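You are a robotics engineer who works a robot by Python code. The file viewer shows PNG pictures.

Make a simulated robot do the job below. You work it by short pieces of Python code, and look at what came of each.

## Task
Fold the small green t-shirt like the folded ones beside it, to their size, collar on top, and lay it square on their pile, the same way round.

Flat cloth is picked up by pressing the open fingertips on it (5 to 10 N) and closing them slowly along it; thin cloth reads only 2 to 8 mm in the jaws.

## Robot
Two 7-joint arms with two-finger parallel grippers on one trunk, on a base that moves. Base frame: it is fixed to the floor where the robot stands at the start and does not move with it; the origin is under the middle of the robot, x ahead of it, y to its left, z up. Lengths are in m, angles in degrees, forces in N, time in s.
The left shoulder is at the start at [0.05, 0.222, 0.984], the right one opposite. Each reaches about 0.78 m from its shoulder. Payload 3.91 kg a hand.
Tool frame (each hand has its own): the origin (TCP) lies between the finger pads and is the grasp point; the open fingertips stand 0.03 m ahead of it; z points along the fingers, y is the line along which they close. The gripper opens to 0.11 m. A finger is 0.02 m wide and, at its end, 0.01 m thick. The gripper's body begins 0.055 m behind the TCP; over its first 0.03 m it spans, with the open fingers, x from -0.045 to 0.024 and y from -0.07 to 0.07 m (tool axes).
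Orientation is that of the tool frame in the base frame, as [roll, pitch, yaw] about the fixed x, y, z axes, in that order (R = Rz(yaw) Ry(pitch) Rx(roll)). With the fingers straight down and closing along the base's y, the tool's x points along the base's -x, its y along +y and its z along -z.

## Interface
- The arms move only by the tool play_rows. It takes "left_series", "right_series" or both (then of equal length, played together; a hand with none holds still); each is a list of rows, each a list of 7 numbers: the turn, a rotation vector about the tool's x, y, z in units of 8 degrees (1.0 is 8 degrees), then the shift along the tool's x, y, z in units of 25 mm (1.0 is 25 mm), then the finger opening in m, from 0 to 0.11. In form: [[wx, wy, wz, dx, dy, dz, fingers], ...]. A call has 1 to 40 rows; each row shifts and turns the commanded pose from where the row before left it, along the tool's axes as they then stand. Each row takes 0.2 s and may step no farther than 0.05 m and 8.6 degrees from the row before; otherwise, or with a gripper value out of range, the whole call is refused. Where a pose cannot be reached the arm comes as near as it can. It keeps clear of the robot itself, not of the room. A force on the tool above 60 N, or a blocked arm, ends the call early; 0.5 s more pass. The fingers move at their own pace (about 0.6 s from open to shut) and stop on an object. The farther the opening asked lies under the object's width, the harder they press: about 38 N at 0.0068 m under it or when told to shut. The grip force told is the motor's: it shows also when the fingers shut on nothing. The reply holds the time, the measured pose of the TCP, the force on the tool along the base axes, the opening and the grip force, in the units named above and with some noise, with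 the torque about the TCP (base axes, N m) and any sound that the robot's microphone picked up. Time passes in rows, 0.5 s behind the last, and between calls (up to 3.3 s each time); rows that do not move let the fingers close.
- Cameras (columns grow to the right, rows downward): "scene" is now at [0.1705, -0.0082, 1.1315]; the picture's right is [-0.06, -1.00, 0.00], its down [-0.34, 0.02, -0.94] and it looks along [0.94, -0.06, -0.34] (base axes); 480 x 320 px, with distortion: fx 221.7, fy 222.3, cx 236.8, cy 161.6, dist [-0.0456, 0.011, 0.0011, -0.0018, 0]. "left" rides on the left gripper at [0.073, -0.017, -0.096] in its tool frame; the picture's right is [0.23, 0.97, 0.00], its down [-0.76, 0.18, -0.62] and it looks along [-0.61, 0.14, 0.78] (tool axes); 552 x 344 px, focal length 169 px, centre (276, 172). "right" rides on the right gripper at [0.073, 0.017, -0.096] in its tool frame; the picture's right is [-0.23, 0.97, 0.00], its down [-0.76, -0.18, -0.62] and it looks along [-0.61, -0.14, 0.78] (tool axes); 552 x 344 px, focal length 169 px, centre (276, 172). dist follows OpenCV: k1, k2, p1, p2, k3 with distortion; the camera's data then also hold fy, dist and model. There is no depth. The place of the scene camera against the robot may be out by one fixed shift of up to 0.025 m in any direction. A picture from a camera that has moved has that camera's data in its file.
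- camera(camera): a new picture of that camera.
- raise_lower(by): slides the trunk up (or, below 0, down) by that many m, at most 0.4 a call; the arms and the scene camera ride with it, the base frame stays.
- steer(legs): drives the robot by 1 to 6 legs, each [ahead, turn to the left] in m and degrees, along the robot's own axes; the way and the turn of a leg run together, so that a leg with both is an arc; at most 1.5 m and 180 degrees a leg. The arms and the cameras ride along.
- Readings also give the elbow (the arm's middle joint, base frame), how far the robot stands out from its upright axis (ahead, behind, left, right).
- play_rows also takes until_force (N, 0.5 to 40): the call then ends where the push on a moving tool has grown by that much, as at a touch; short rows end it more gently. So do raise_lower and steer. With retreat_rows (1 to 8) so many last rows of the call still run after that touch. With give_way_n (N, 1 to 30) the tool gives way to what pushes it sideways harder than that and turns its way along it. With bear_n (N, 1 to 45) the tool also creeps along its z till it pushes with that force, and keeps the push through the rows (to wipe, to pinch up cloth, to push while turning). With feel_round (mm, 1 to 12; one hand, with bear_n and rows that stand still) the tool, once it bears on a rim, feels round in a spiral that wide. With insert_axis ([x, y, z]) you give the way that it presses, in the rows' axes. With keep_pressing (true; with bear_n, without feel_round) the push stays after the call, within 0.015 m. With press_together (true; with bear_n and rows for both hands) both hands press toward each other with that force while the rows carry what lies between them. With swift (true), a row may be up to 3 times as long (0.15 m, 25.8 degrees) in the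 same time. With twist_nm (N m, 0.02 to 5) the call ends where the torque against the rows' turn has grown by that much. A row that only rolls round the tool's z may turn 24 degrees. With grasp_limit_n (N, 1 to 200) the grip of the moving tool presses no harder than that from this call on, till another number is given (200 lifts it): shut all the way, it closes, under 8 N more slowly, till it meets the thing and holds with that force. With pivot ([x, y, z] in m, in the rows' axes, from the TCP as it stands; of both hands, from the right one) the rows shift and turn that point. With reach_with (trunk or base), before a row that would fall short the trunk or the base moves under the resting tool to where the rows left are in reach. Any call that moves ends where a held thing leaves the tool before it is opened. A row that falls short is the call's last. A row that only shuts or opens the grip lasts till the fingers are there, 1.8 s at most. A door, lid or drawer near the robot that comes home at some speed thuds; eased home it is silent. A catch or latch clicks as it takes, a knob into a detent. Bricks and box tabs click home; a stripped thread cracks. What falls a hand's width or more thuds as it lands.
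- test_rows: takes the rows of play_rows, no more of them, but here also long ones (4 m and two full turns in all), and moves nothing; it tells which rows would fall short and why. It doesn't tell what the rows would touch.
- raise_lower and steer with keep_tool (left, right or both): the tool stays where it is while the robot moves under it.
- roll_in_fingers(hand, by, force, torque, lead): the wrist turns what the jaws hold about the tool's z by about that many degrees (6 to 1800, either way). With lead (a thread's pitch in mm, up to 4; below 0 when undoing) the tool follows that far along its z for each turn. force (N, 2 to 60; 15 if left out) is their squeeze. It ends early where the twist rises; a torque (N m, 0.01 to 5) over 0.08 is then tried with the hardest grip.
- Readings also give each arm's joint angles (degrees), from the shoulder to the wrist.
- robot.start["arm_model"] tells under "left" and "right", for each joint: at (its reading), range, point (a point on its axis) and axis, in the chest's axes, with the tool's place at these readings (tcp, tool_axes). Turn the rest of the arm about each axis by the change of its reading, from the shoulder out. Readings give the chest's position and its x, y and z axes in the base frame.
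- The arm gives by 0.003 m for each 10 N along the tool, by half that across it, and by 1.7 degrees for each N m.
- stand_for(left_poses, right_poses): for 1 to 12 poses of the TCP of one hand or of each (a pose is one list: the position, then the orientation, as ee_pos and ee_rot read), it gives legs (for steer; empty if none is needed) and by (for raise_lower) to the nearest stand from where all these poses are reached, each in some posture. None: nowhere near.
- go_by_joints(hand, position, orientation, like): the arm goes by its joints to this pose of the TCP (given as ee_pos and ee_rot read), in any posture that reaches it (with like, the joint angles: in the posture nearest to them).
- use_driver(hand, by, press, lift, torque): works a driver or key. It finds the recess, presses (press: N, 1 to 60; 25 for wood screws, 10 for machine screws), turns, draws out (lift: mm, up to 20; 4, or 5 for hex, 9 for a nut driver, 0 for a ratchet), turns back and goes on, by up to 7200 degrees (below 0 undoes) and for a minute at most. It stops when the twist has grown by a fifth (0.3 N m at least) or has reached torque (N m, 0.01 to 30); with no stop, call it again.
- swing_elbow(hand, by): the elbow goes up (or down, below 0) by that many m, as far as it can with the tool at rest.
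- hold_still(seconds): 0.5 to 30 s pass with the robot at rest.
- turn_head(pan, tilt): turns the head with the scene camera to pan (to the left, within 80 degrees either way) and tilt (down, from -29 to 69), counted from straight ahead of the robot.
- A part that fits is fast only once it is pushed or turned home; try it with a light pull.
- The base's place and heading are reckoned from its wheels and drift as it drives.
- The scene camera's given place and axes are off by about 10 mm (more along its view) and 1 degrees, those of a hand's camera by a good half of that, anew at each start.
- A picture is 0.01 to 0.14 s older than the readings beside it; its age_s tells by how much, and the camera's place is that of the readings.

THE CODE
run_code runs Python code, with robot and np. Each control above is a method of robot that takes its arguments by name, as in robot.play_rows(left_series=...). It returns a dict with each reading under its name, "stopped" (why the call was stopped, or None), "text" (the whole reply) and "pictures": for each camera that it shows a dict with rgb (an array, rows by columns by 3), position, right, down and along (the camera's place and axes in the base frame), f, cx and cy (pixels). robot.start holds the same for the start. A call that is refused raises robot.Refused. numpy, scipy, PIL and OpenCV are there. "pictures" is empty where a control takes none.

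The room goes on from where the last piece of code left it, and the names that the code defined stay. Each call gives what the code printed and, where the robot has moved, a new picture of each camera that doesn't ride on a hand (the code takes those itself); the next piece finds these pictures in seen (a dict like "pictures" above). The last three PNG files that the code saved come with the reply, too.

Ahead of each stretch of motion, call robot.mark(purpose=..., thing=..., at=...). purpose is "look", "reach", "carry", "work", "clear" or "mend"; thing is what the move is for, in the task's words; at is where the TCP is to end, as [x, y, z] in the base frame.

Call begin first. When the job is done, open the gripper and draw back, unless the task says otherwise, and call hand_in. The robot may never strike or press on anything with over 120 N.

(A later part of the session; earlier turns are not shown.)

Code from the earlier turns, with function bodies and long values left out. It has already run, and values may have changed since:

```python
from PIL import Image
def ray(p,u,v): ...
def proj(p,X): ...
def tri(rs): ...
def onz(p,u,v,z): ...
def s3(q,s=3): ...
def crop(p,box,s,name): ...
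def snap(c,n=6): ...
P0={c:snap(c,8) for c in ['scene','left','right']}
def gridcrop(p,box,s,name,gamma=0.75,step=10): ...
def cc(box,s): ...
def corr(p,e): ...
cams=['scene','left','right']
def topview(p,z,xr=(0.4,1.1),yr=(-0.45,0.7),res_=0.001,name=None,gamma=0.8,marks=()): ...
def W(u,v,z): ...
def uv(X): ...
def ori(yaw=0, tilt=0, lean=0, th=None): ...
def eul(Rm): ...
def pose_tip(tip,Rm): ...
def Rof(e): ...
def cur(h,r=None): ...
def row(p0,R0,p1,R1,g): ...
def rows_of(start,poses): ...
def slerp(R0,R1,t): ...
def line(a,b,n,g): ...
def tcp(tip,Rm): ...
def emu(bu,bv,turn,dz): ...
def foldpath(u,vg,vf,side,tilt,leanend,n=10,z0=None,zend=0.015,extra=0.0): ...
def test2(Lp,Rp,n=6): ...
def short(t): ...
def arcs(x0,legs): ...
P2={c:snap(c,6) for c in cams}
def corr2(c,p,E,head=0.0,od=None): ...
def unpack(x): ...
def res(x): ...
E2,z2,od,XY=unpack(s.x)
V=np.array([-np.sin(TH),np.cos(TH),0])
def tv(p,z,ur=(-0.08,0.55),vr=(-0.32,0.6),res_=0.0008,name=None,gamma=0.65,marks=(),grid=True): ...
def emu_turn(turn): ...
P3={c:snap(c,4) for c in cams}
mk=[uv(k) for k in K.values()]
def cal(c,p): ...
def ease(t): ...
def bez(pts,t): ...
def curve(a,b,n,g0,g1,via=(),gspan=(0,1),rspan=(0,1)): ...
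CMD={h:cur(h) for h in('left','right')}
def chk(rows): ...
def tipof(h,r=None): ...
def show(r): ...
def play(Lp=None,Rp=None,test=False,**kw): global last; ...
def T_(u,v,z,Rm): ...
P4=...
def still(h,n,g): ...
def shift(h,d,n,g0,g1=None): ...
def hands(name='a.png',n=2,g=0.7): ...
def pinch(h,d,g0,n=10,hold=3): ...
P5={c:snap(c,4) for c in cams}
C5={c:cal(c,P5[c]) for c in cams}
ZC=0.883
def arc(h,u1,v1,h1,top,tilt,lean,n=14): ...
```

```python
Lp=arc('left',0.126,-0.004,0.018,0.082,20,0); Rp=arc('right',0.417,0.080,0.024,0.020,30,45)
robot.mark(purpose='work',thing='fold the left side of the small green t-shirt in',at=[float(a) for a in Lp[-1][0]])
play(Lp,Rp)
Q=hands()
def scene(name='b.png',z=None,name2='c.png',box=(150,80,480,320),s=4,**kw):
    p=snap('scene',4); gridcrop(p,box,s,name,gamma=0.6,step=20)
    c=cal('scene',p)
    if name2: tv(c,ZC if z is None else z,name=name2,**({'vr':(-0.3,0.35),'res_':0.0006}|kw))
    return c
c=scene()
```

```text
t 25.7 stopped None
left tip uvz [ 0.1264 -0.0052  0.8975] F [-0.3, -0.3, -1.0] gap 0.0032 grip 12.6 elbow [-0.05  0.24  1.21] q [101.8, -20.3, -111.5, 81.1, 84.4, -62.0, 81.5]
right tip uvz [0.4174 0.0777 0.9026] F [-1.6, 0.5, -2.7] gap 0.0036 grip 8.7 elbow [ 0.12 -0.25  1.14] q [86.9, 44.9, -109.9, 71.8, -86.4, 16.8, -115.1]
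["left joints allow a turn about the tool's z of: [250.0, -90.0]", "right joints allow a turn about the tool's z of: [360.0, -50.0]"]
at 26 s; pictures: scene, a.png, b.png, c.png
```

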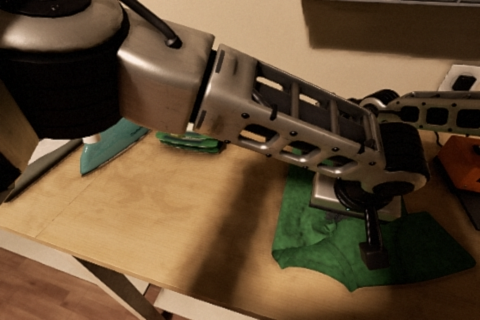

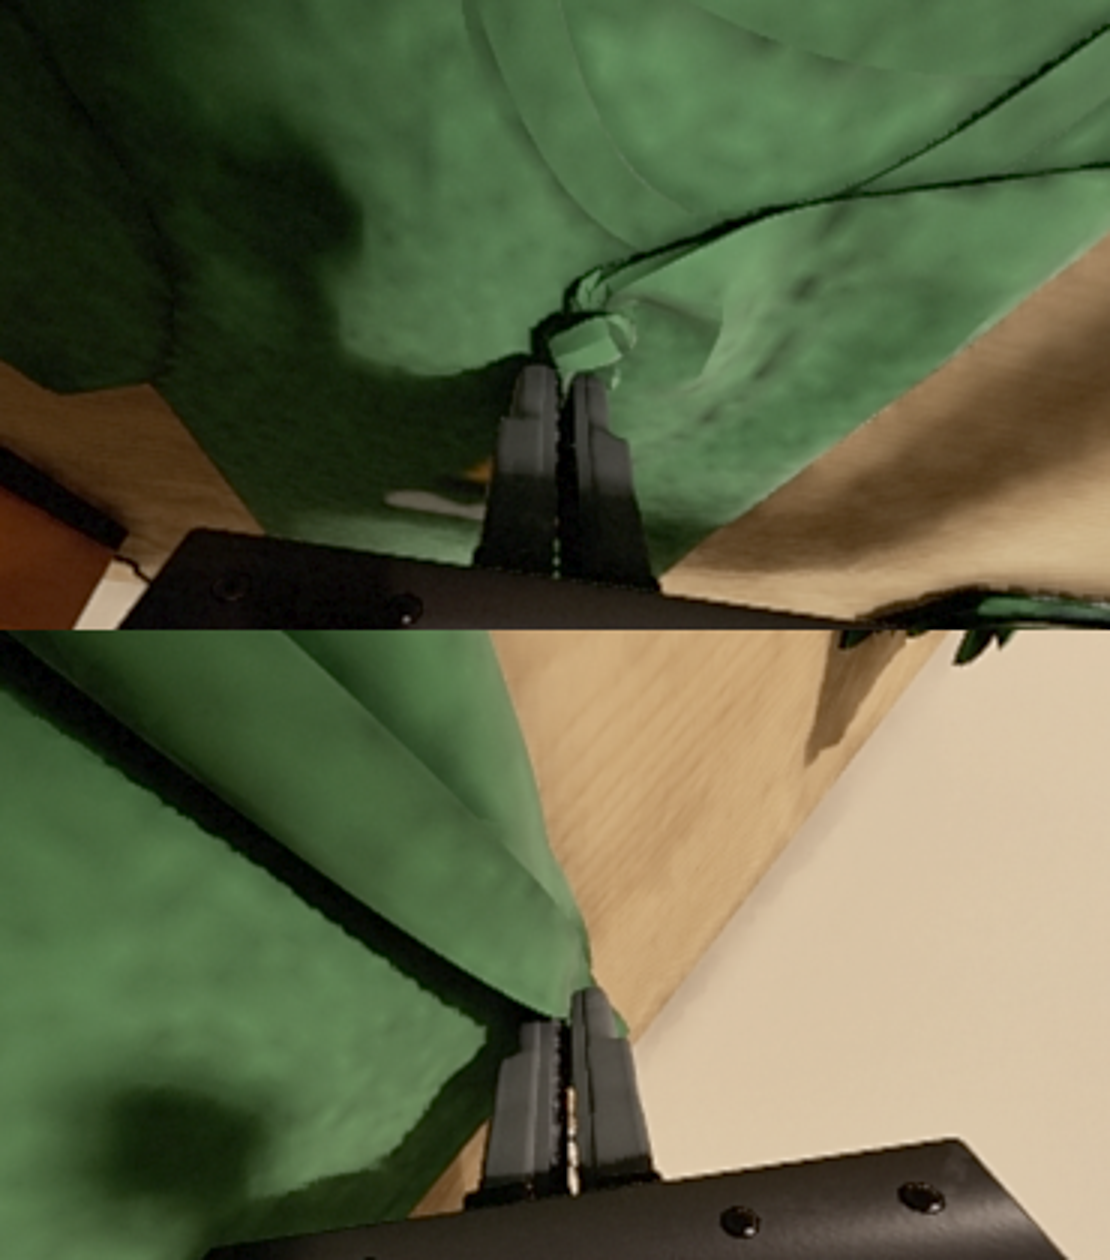

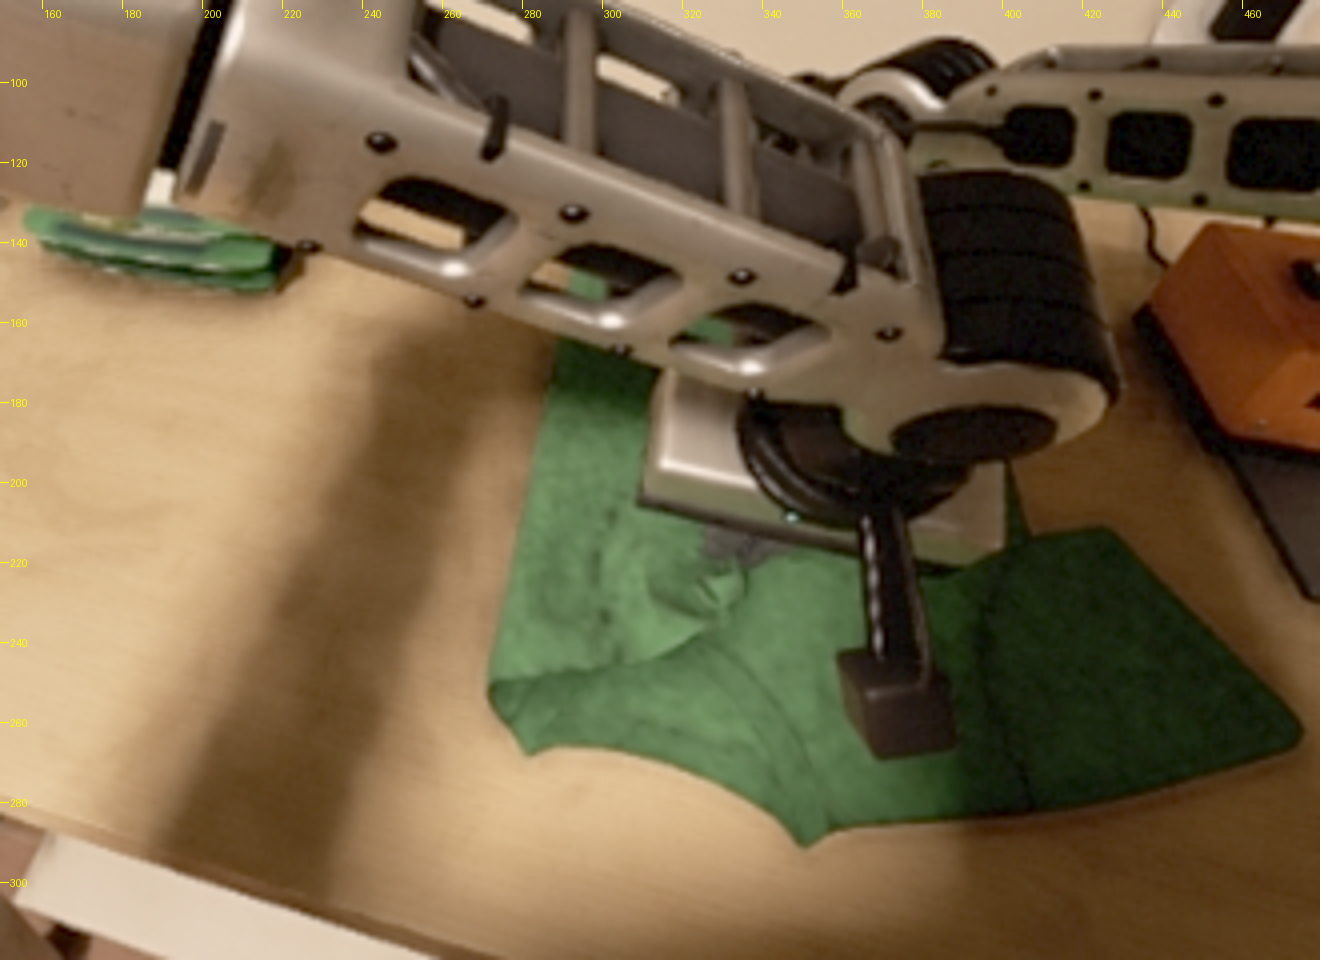

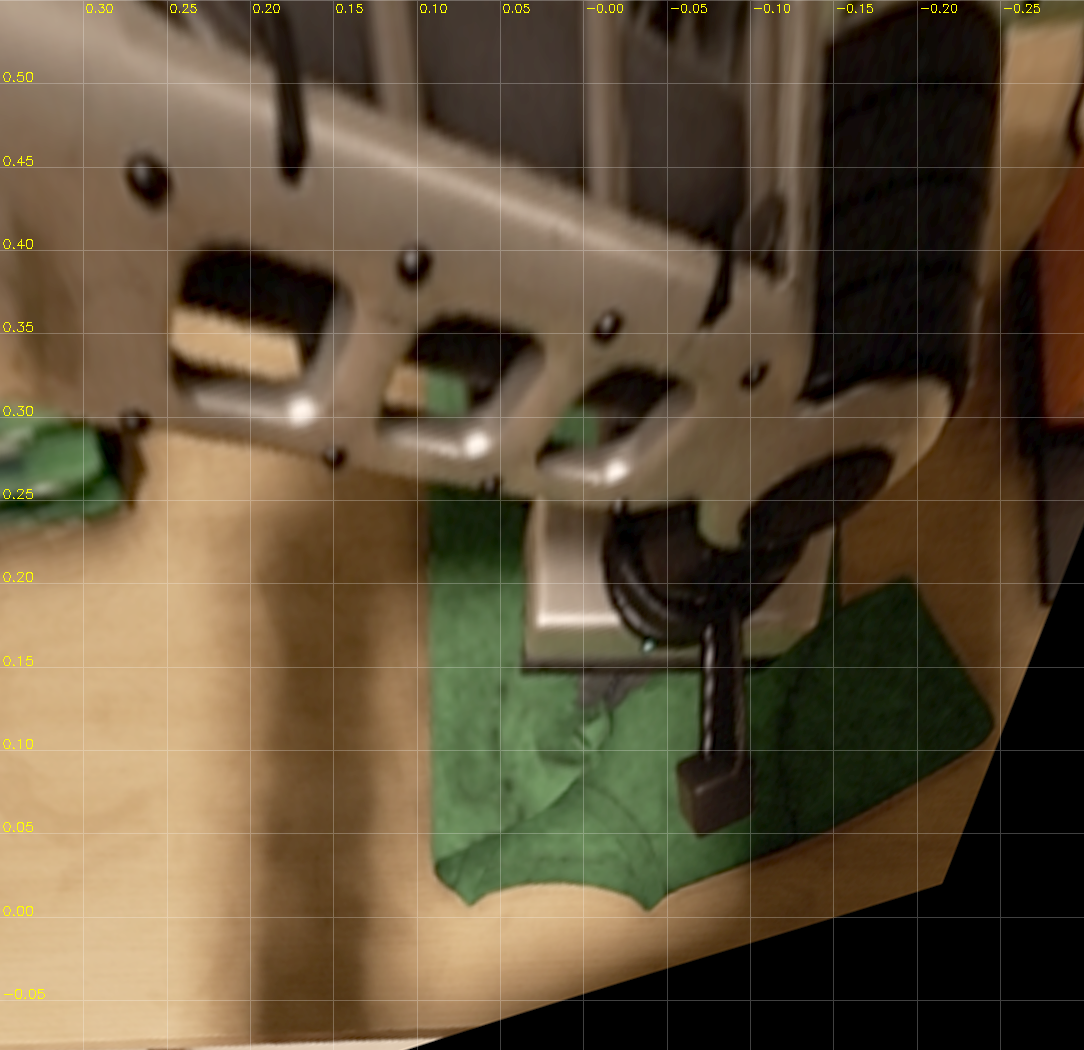

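```python
Q={c:snap(c,8) for c in('left','right')}
gridcrop(Q['left'],(150,0,552,220),4,'a.png',gamma=0.7,step=20)
gridcrop(Q['right'],(0,0,400,220),4,'b.png',gamma=0.7,step=20)
tv(cal('left',Q['left']),ZC+0.003,ur=(-0.02,0.3),vr=(-0.12,0.14),res_=0.0003,name='c.png');
```

```text
at 26 s; pictures: a.png, b.png, c.png
```

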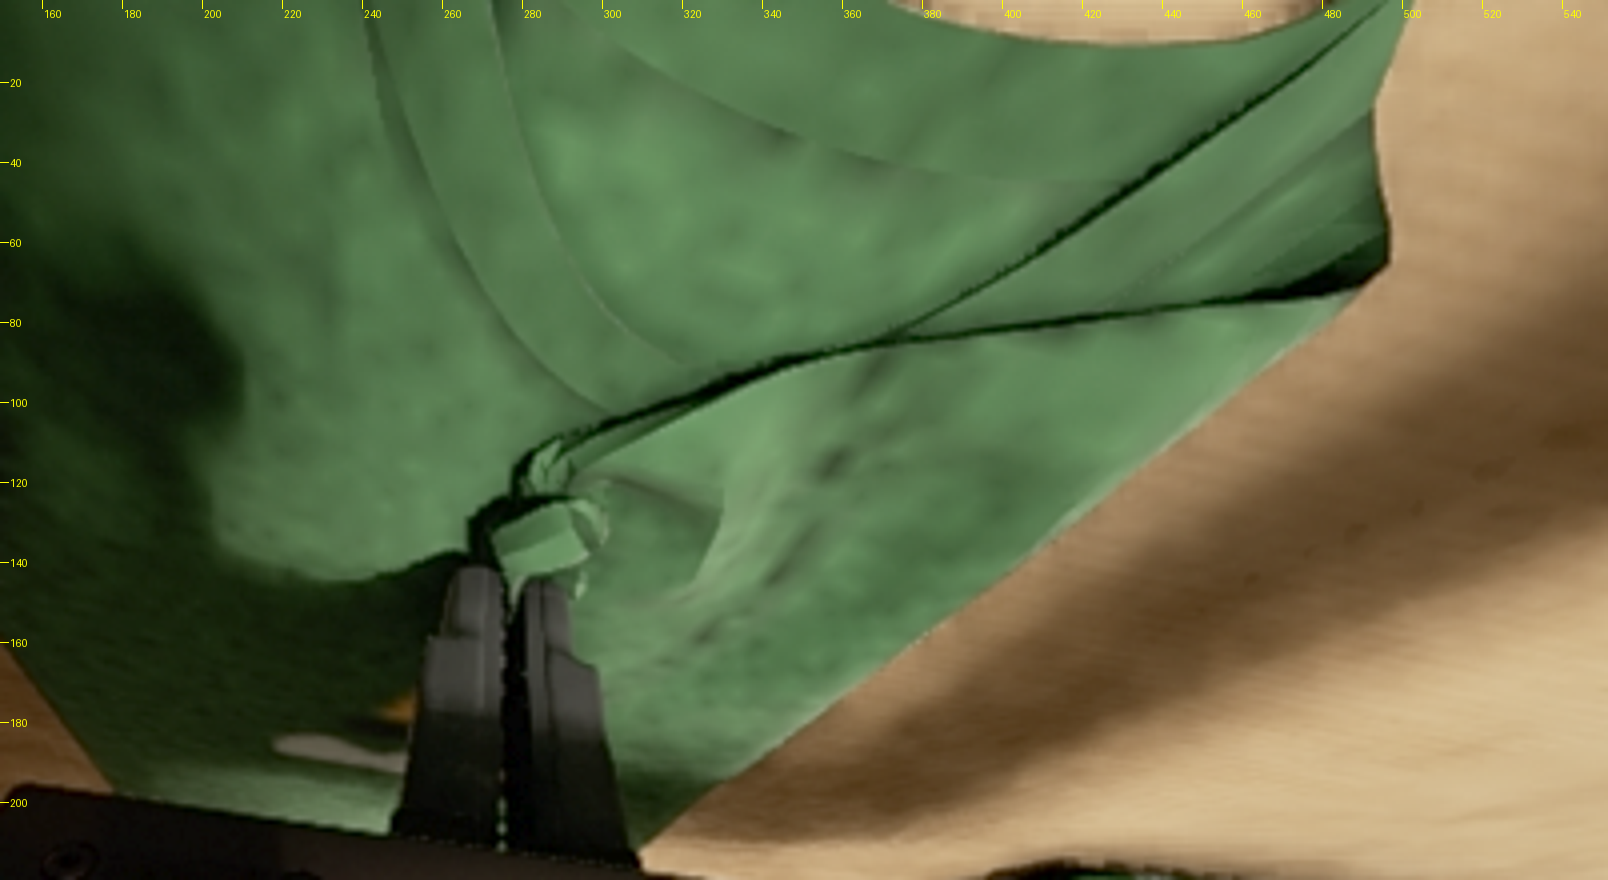

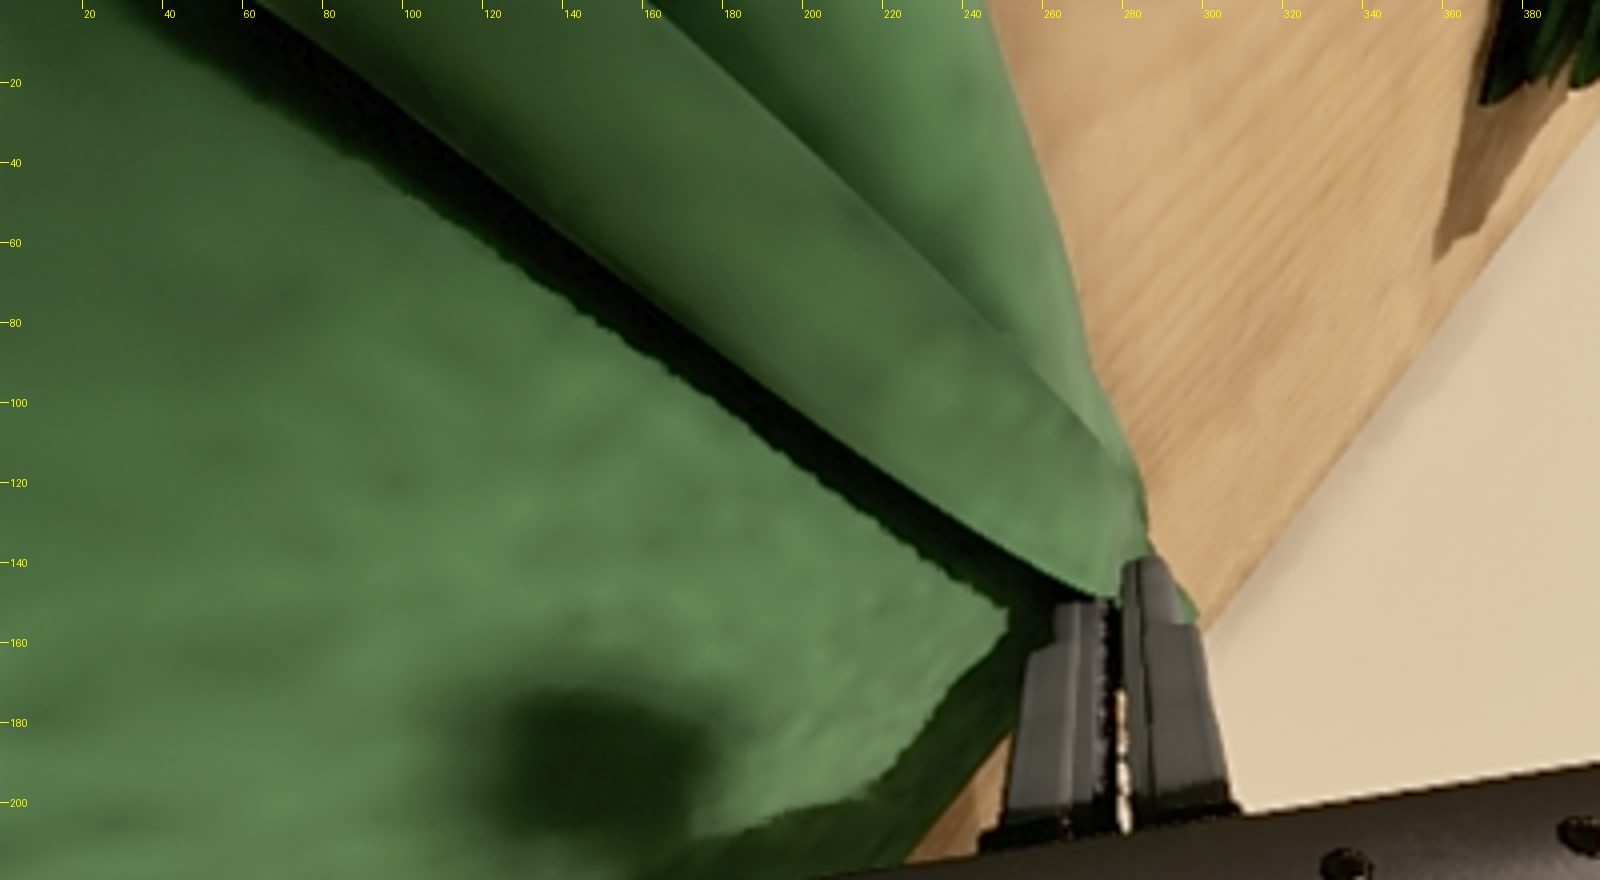

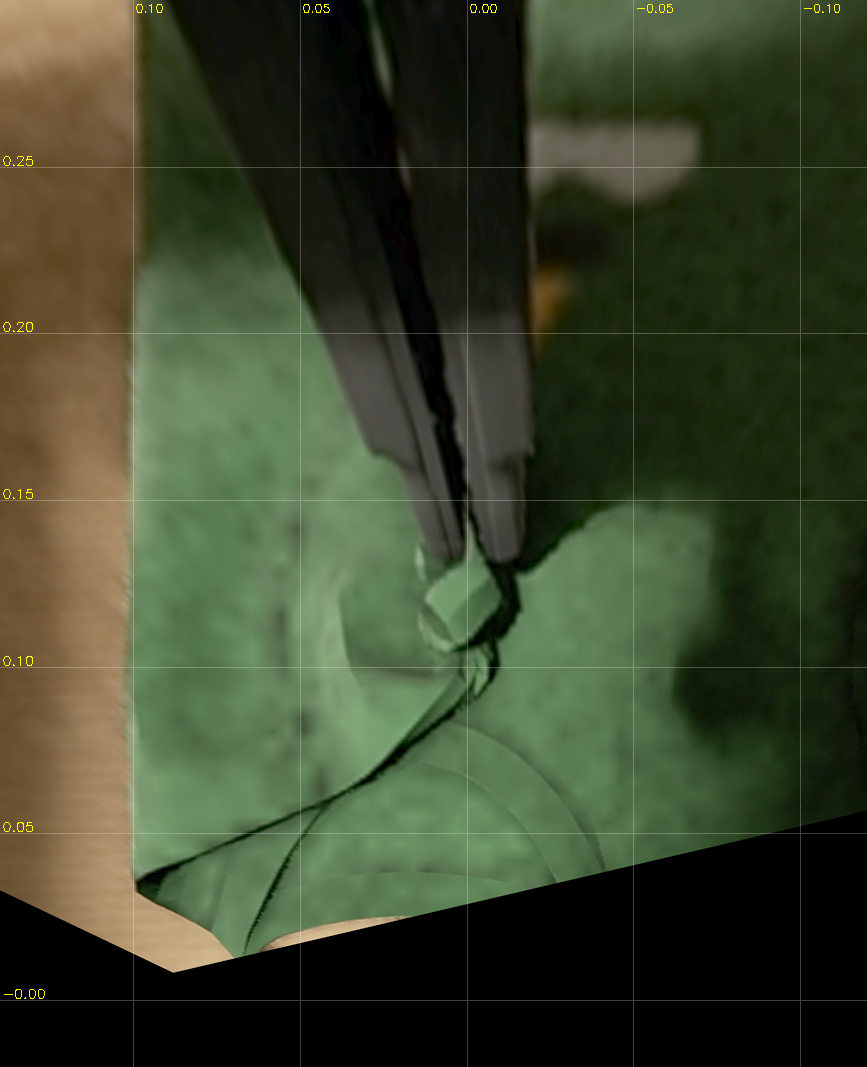

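```python
ims=[]
for PP,hd in ((P0,None),(P2,None),(P3,None)):
    for c in('right','left','scene'):
        q=corr2(c,PP[c],E2,13.2,od if PP is P0 else None)
        ims.append(tv(q,0.932,ur=(0.2,0.5),vr=(0.25,0.5),res_=0.0005,gamma=0.8)[:600,:500])
Image.fromarray(np.vstack([np.hstack(ims[0:1]+ims[3:4]+ims[6:7]),np.hstack(ims[7:9]+ims[5:6])])).save('a.png')
gridcrop(P2['right'],(410,150,500,200),16,'b.png',gamma=0.9)
gridcrop(P0['right'],(440,185,530,235),16,'c.png',gamma=0.9)
```

```text
at 26 s; pictures: a.png, b.png, c.png
```

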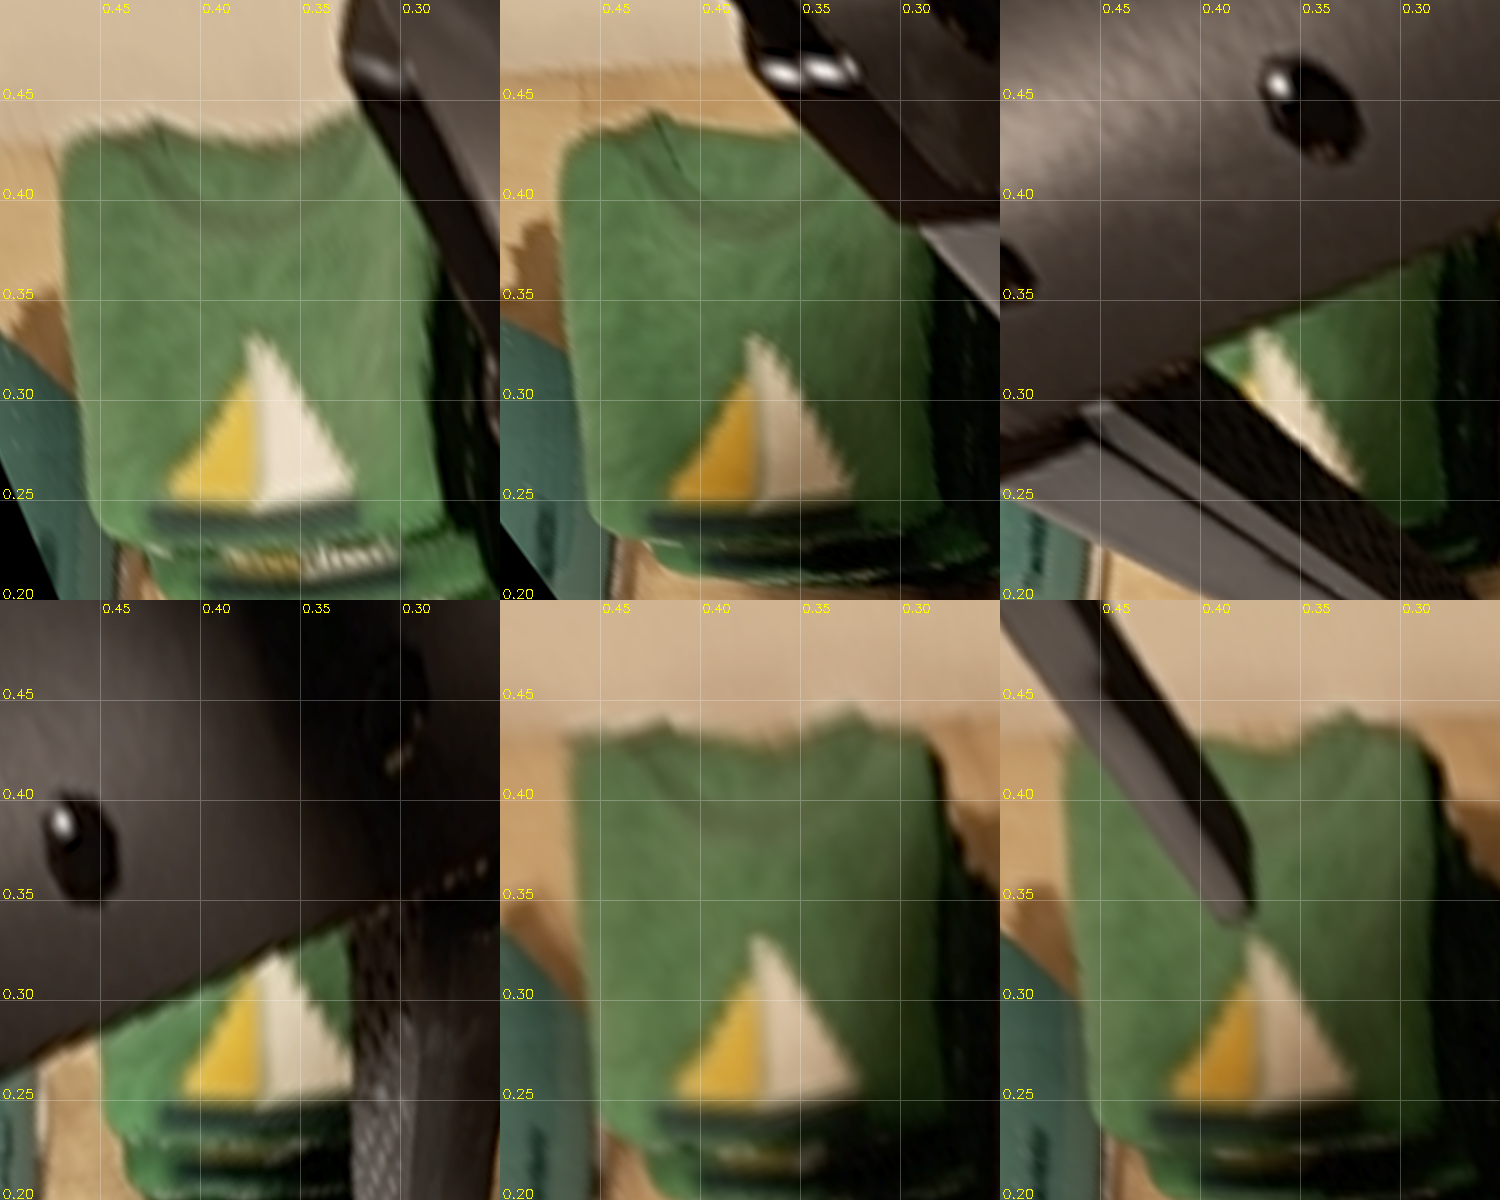

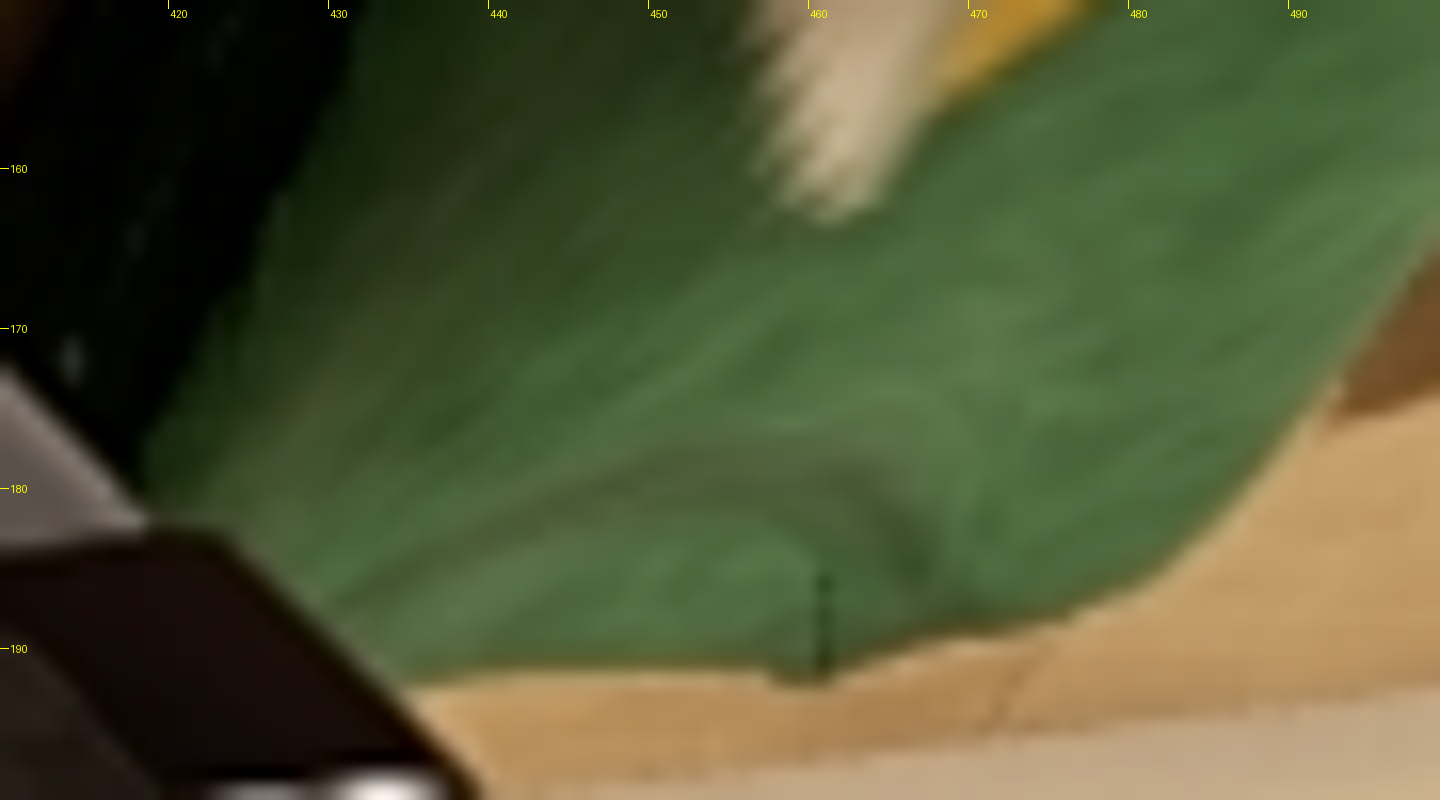

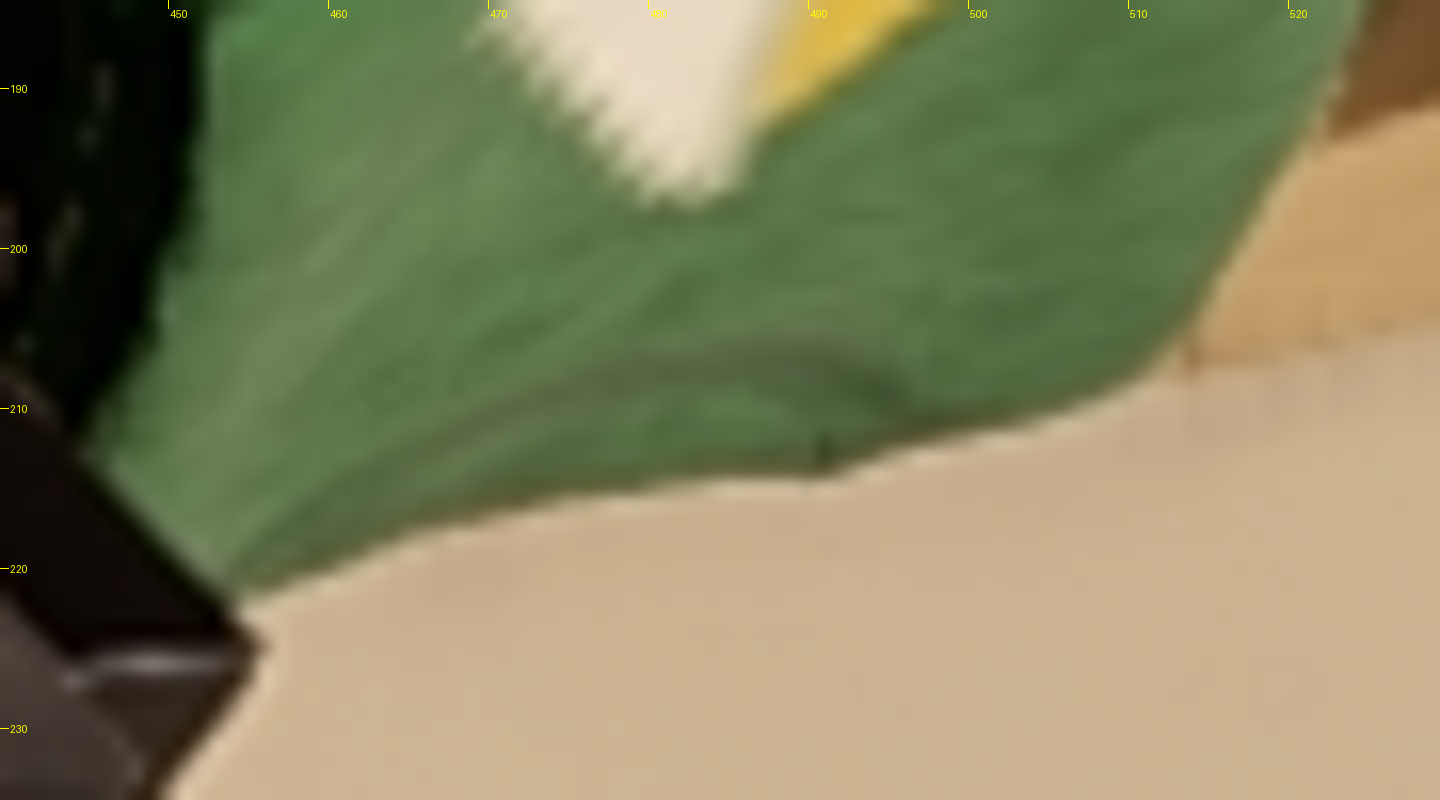

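```python
CMD={h:cur(h) for h in CMD}
gl=T_(0.126,0.030,ZC+0.178,ori(0,20,-32)); gr=T_(0.417,0.032,ZC+0.092,ori(0,34,25))
Lp=curve(CMD['left'],gl,10,0,0,via=[tcp(W(0.126,0.035,ZC+0.09),ori(0,20,-16))])
Rp=curve(CMD['right'],gr,10,0,0,via=[tcp(W(0.417,0.07,ZC+0.055),ori(0,32,35))])
robot.mark(purpose='look',thing="the back of the small green t-shirt",at=[float(a) for a in gl[0]])
if play(Lp,Rp):
    Q={c:snap(c,4) for c in('left','right')}
    gridcrop(Q['left'],(100,0,552,260),3,'a.png',gamma=0.6,step=20)
    gridcrop(Q['right'],(0,0,450,260),3,'b.png',gamma=0.6,step=20)
    c=scene('c.png',name2=None)
```

```text
t 28.2 stopped None
left tip uvz [0.1266 0.0294 1.0616] F [-0.1, -1.9, -2.2] gap 0.0032 grip 12.3 elbow [-0.1   0.39  1.23] q [103.5, 9.2, -90.3, 96.8, 97.9, -53.8, 70.8]
right tip uvz [0.4164 0.0314 0.9744] F [-0.9, 0.3, 0.5] gap 0.0036 grip 8.8 elbow [ 0.11 -0.26  1.21] q [103.9, 47.2, -116.5, 80.9, -100.8, 38.6, -104.8]
["left joints allow a turn about the tool's z of: [240.0, -140.0]", "right joints allow a turn about the tool's z of: [280.0, -70.0]"]
at 31 s; pictures: scene, a.png, b.png, c.png
```

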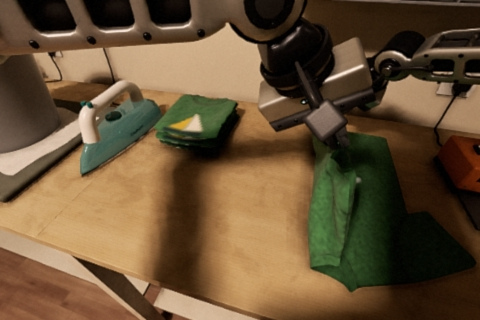

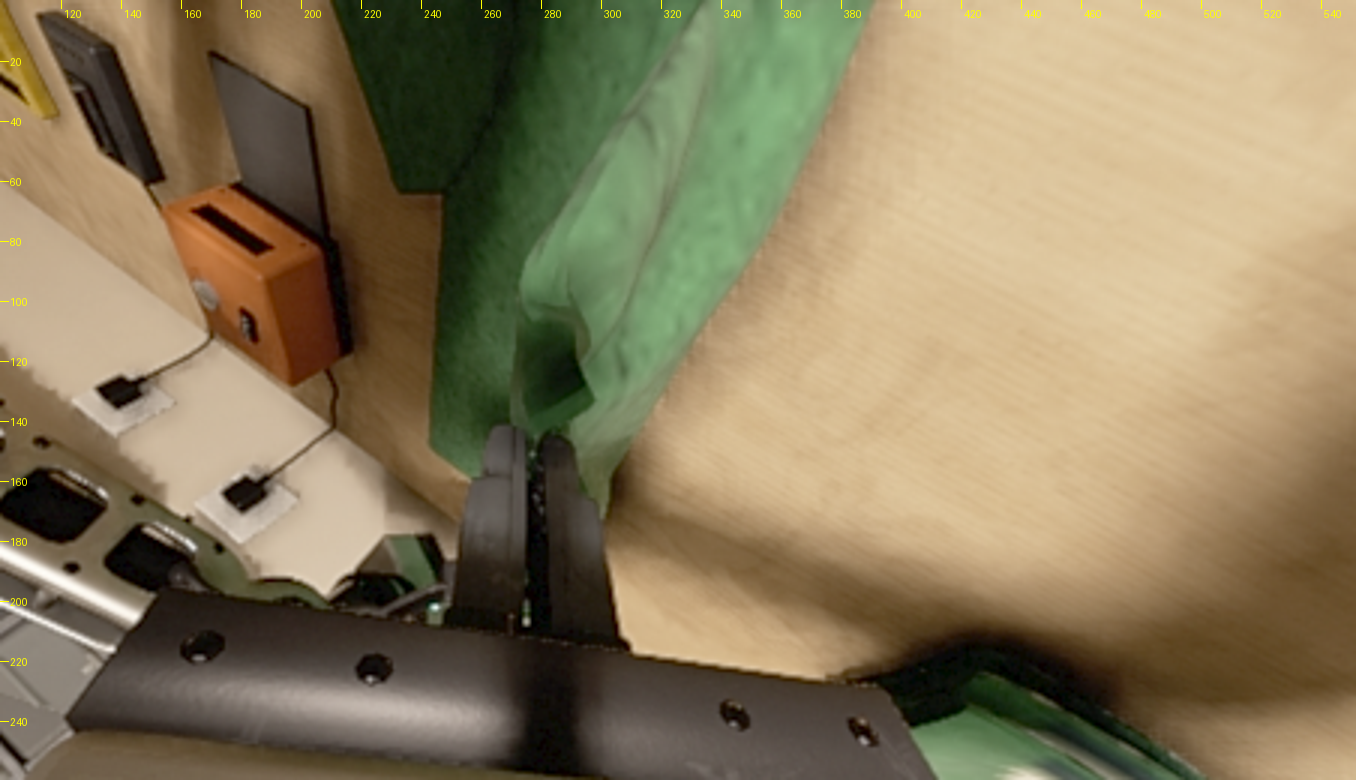

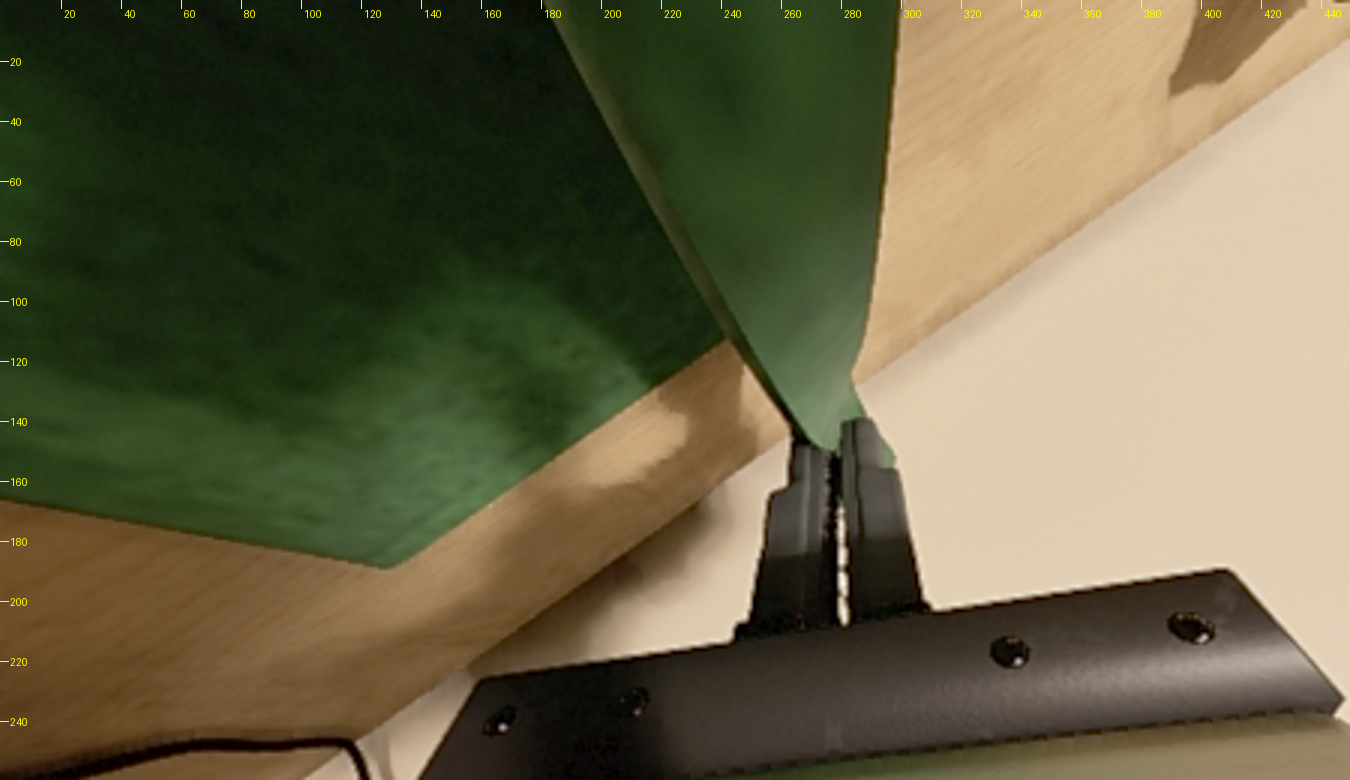

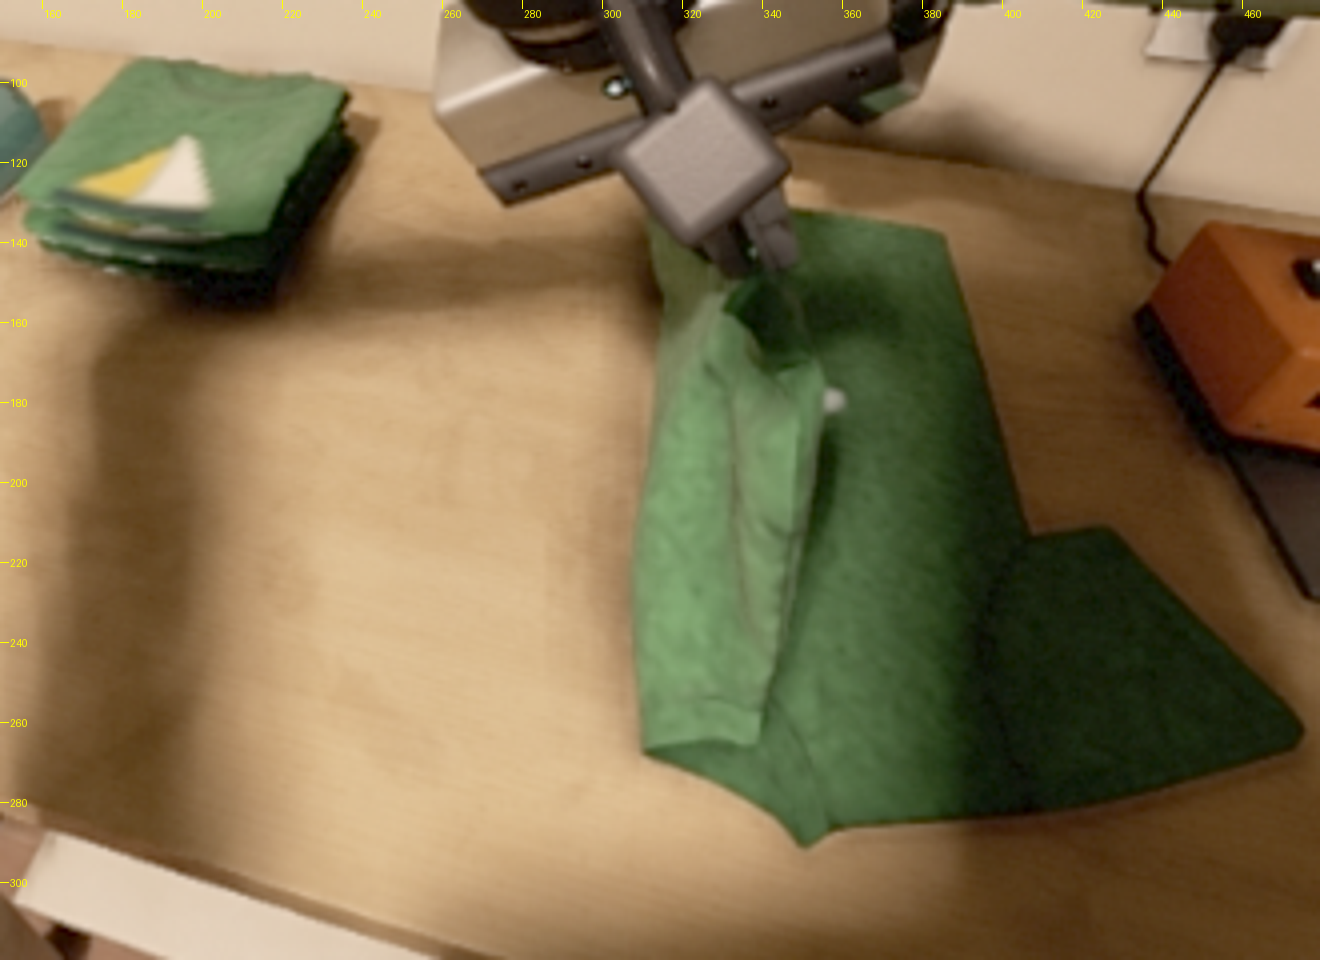

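```python
Cs0=corr2('scene',P0['scene'],E2,13.2,od)
gridcrop(P0['scene'],(130,0,400,100),6,'a.png',gamma=0.6)
ims=[]
for p,box in ((P2['left'],(0,284,140,344)),(P2['right'],(0,284,140,344)),(P3['right'],(0,284,280,344)),(P3['scene'],(280,0,480,60)),(P4['right'],(0,284,280,344))):
    gridcrop(p,box,5,'tmp.png',gamma=0.6); ims.append(Image.open('tmp.png').copy())
can=Image.new('RGB',(1400,1200))
can.paste(ims[0],(0,0));can.paste(ims[1],(700,0));can.paste(ims[2],(0,300));can.paste(ims[3],(0,600));can.paste(ims[4],(0,900))
can.save('b.png')
import os; os.remove('tmp.png')
```

```text
at 31 s; pictures: a.png, b.png
```

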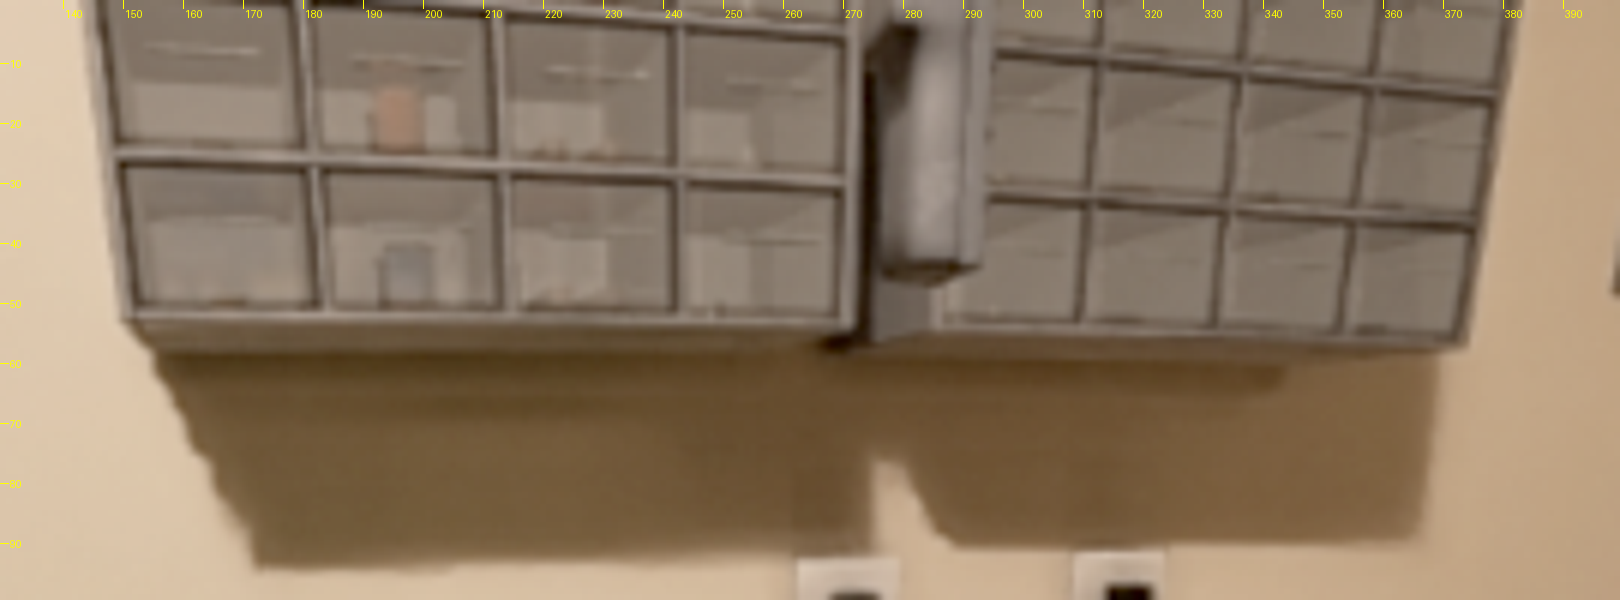

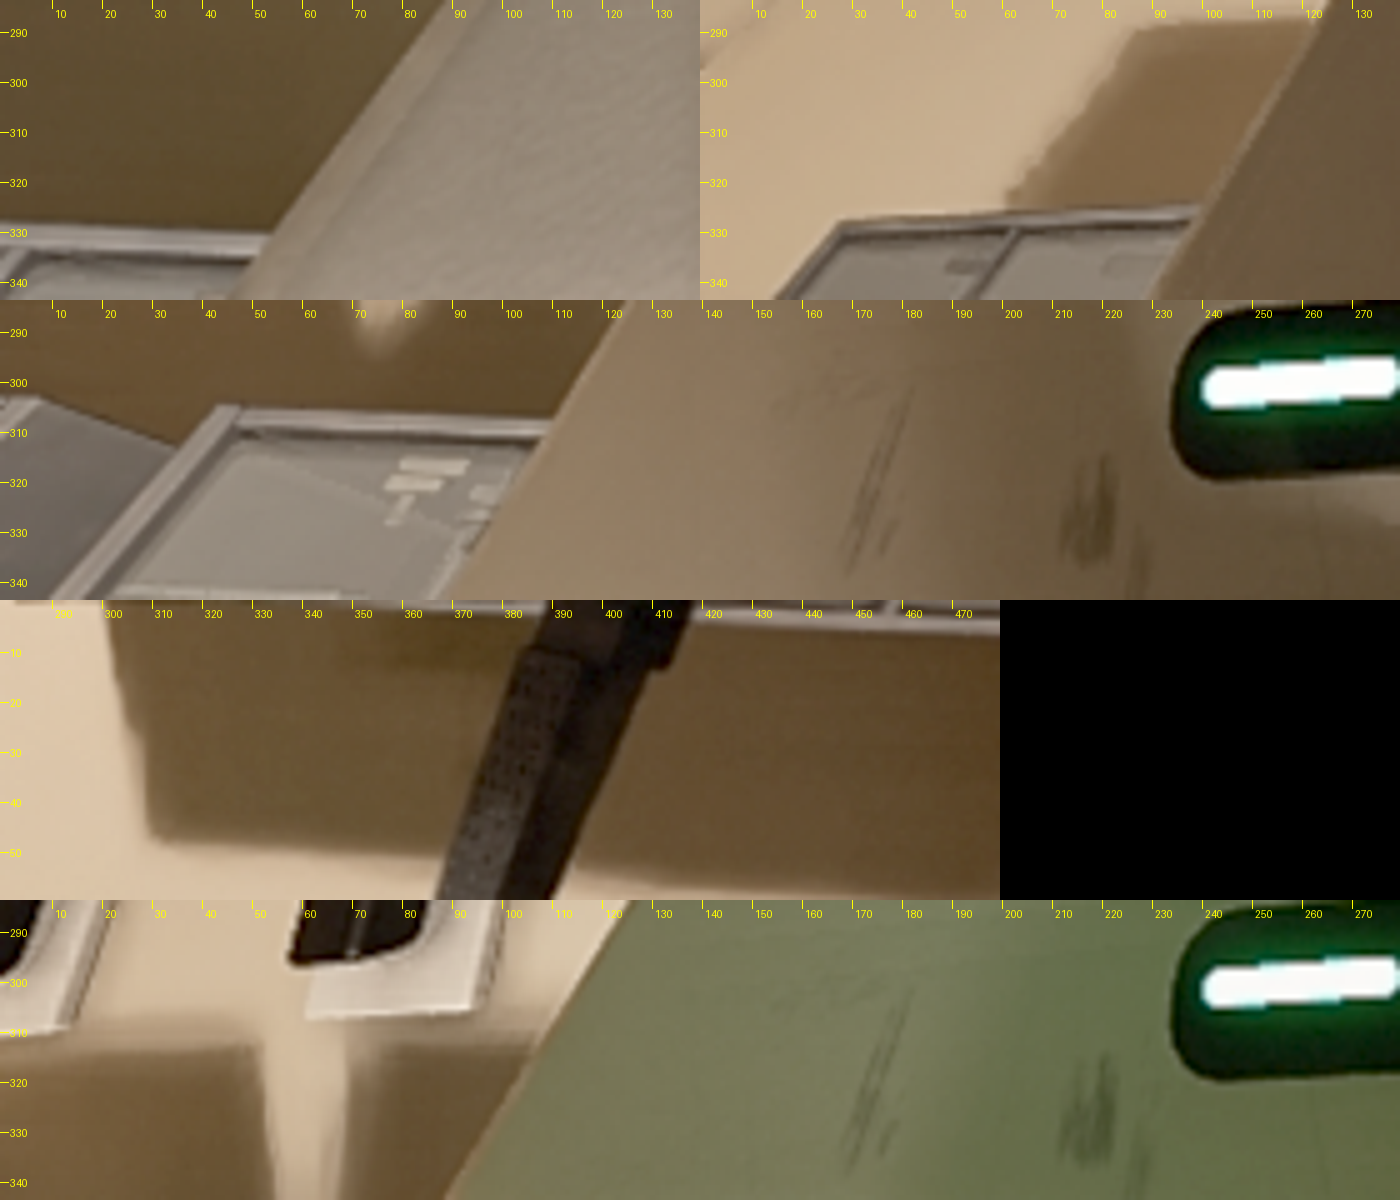

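```python
def uvz(X): return np.r_[uv(X),X[2]].round(3)
S=cc((130,0),6)
X,e=tri([ray(Cs0,*S(856,331)),ray(cal('right',P3['right']),43,304.2)]); print('left cab, right front corner',uvz(X),e); zc=X[2]
X,e=tri([ray(Cs0,*S(1467,346)),ray(cal('right',P2['right']),27,327)]); print('right cab, right front corner',uvz(X),e)
X,e=tri([ray(Cs0,*S(122,321)),ray(cal('scene',P3['scene']),283,0.5)]); print('left front corner',uvz(X),e)
print(uvz(onz(Cs0,*S(122,321),zc)),uvz(onz(Cs0,*S(156,351),zc)))
for q in((100,341),(600,325),(900,311)): print('wall',uvz(onz(cal('scene',P2['scene']),*s3(q),0.88)))
```

```text
left cab, right front corner [ 0.429 -0.247  1.197] [0.0029, 0.0029]
right cab, right front corner [ 0.447 -0.695  1.198] [0.0015, 0.0015]
left front corner [0.383 0.161 1.195] [0.0076, 0.0076]
[0.42  0.157 1.197] [0.599 0.159 1.197]
wall [0.53  0.725 0.88 ]
wall [0.534 0.152 0.88 ]
wall [ 0.555 -0.194  0.88 ]
at 31 s; pictures: none, as the robot has not moved
```

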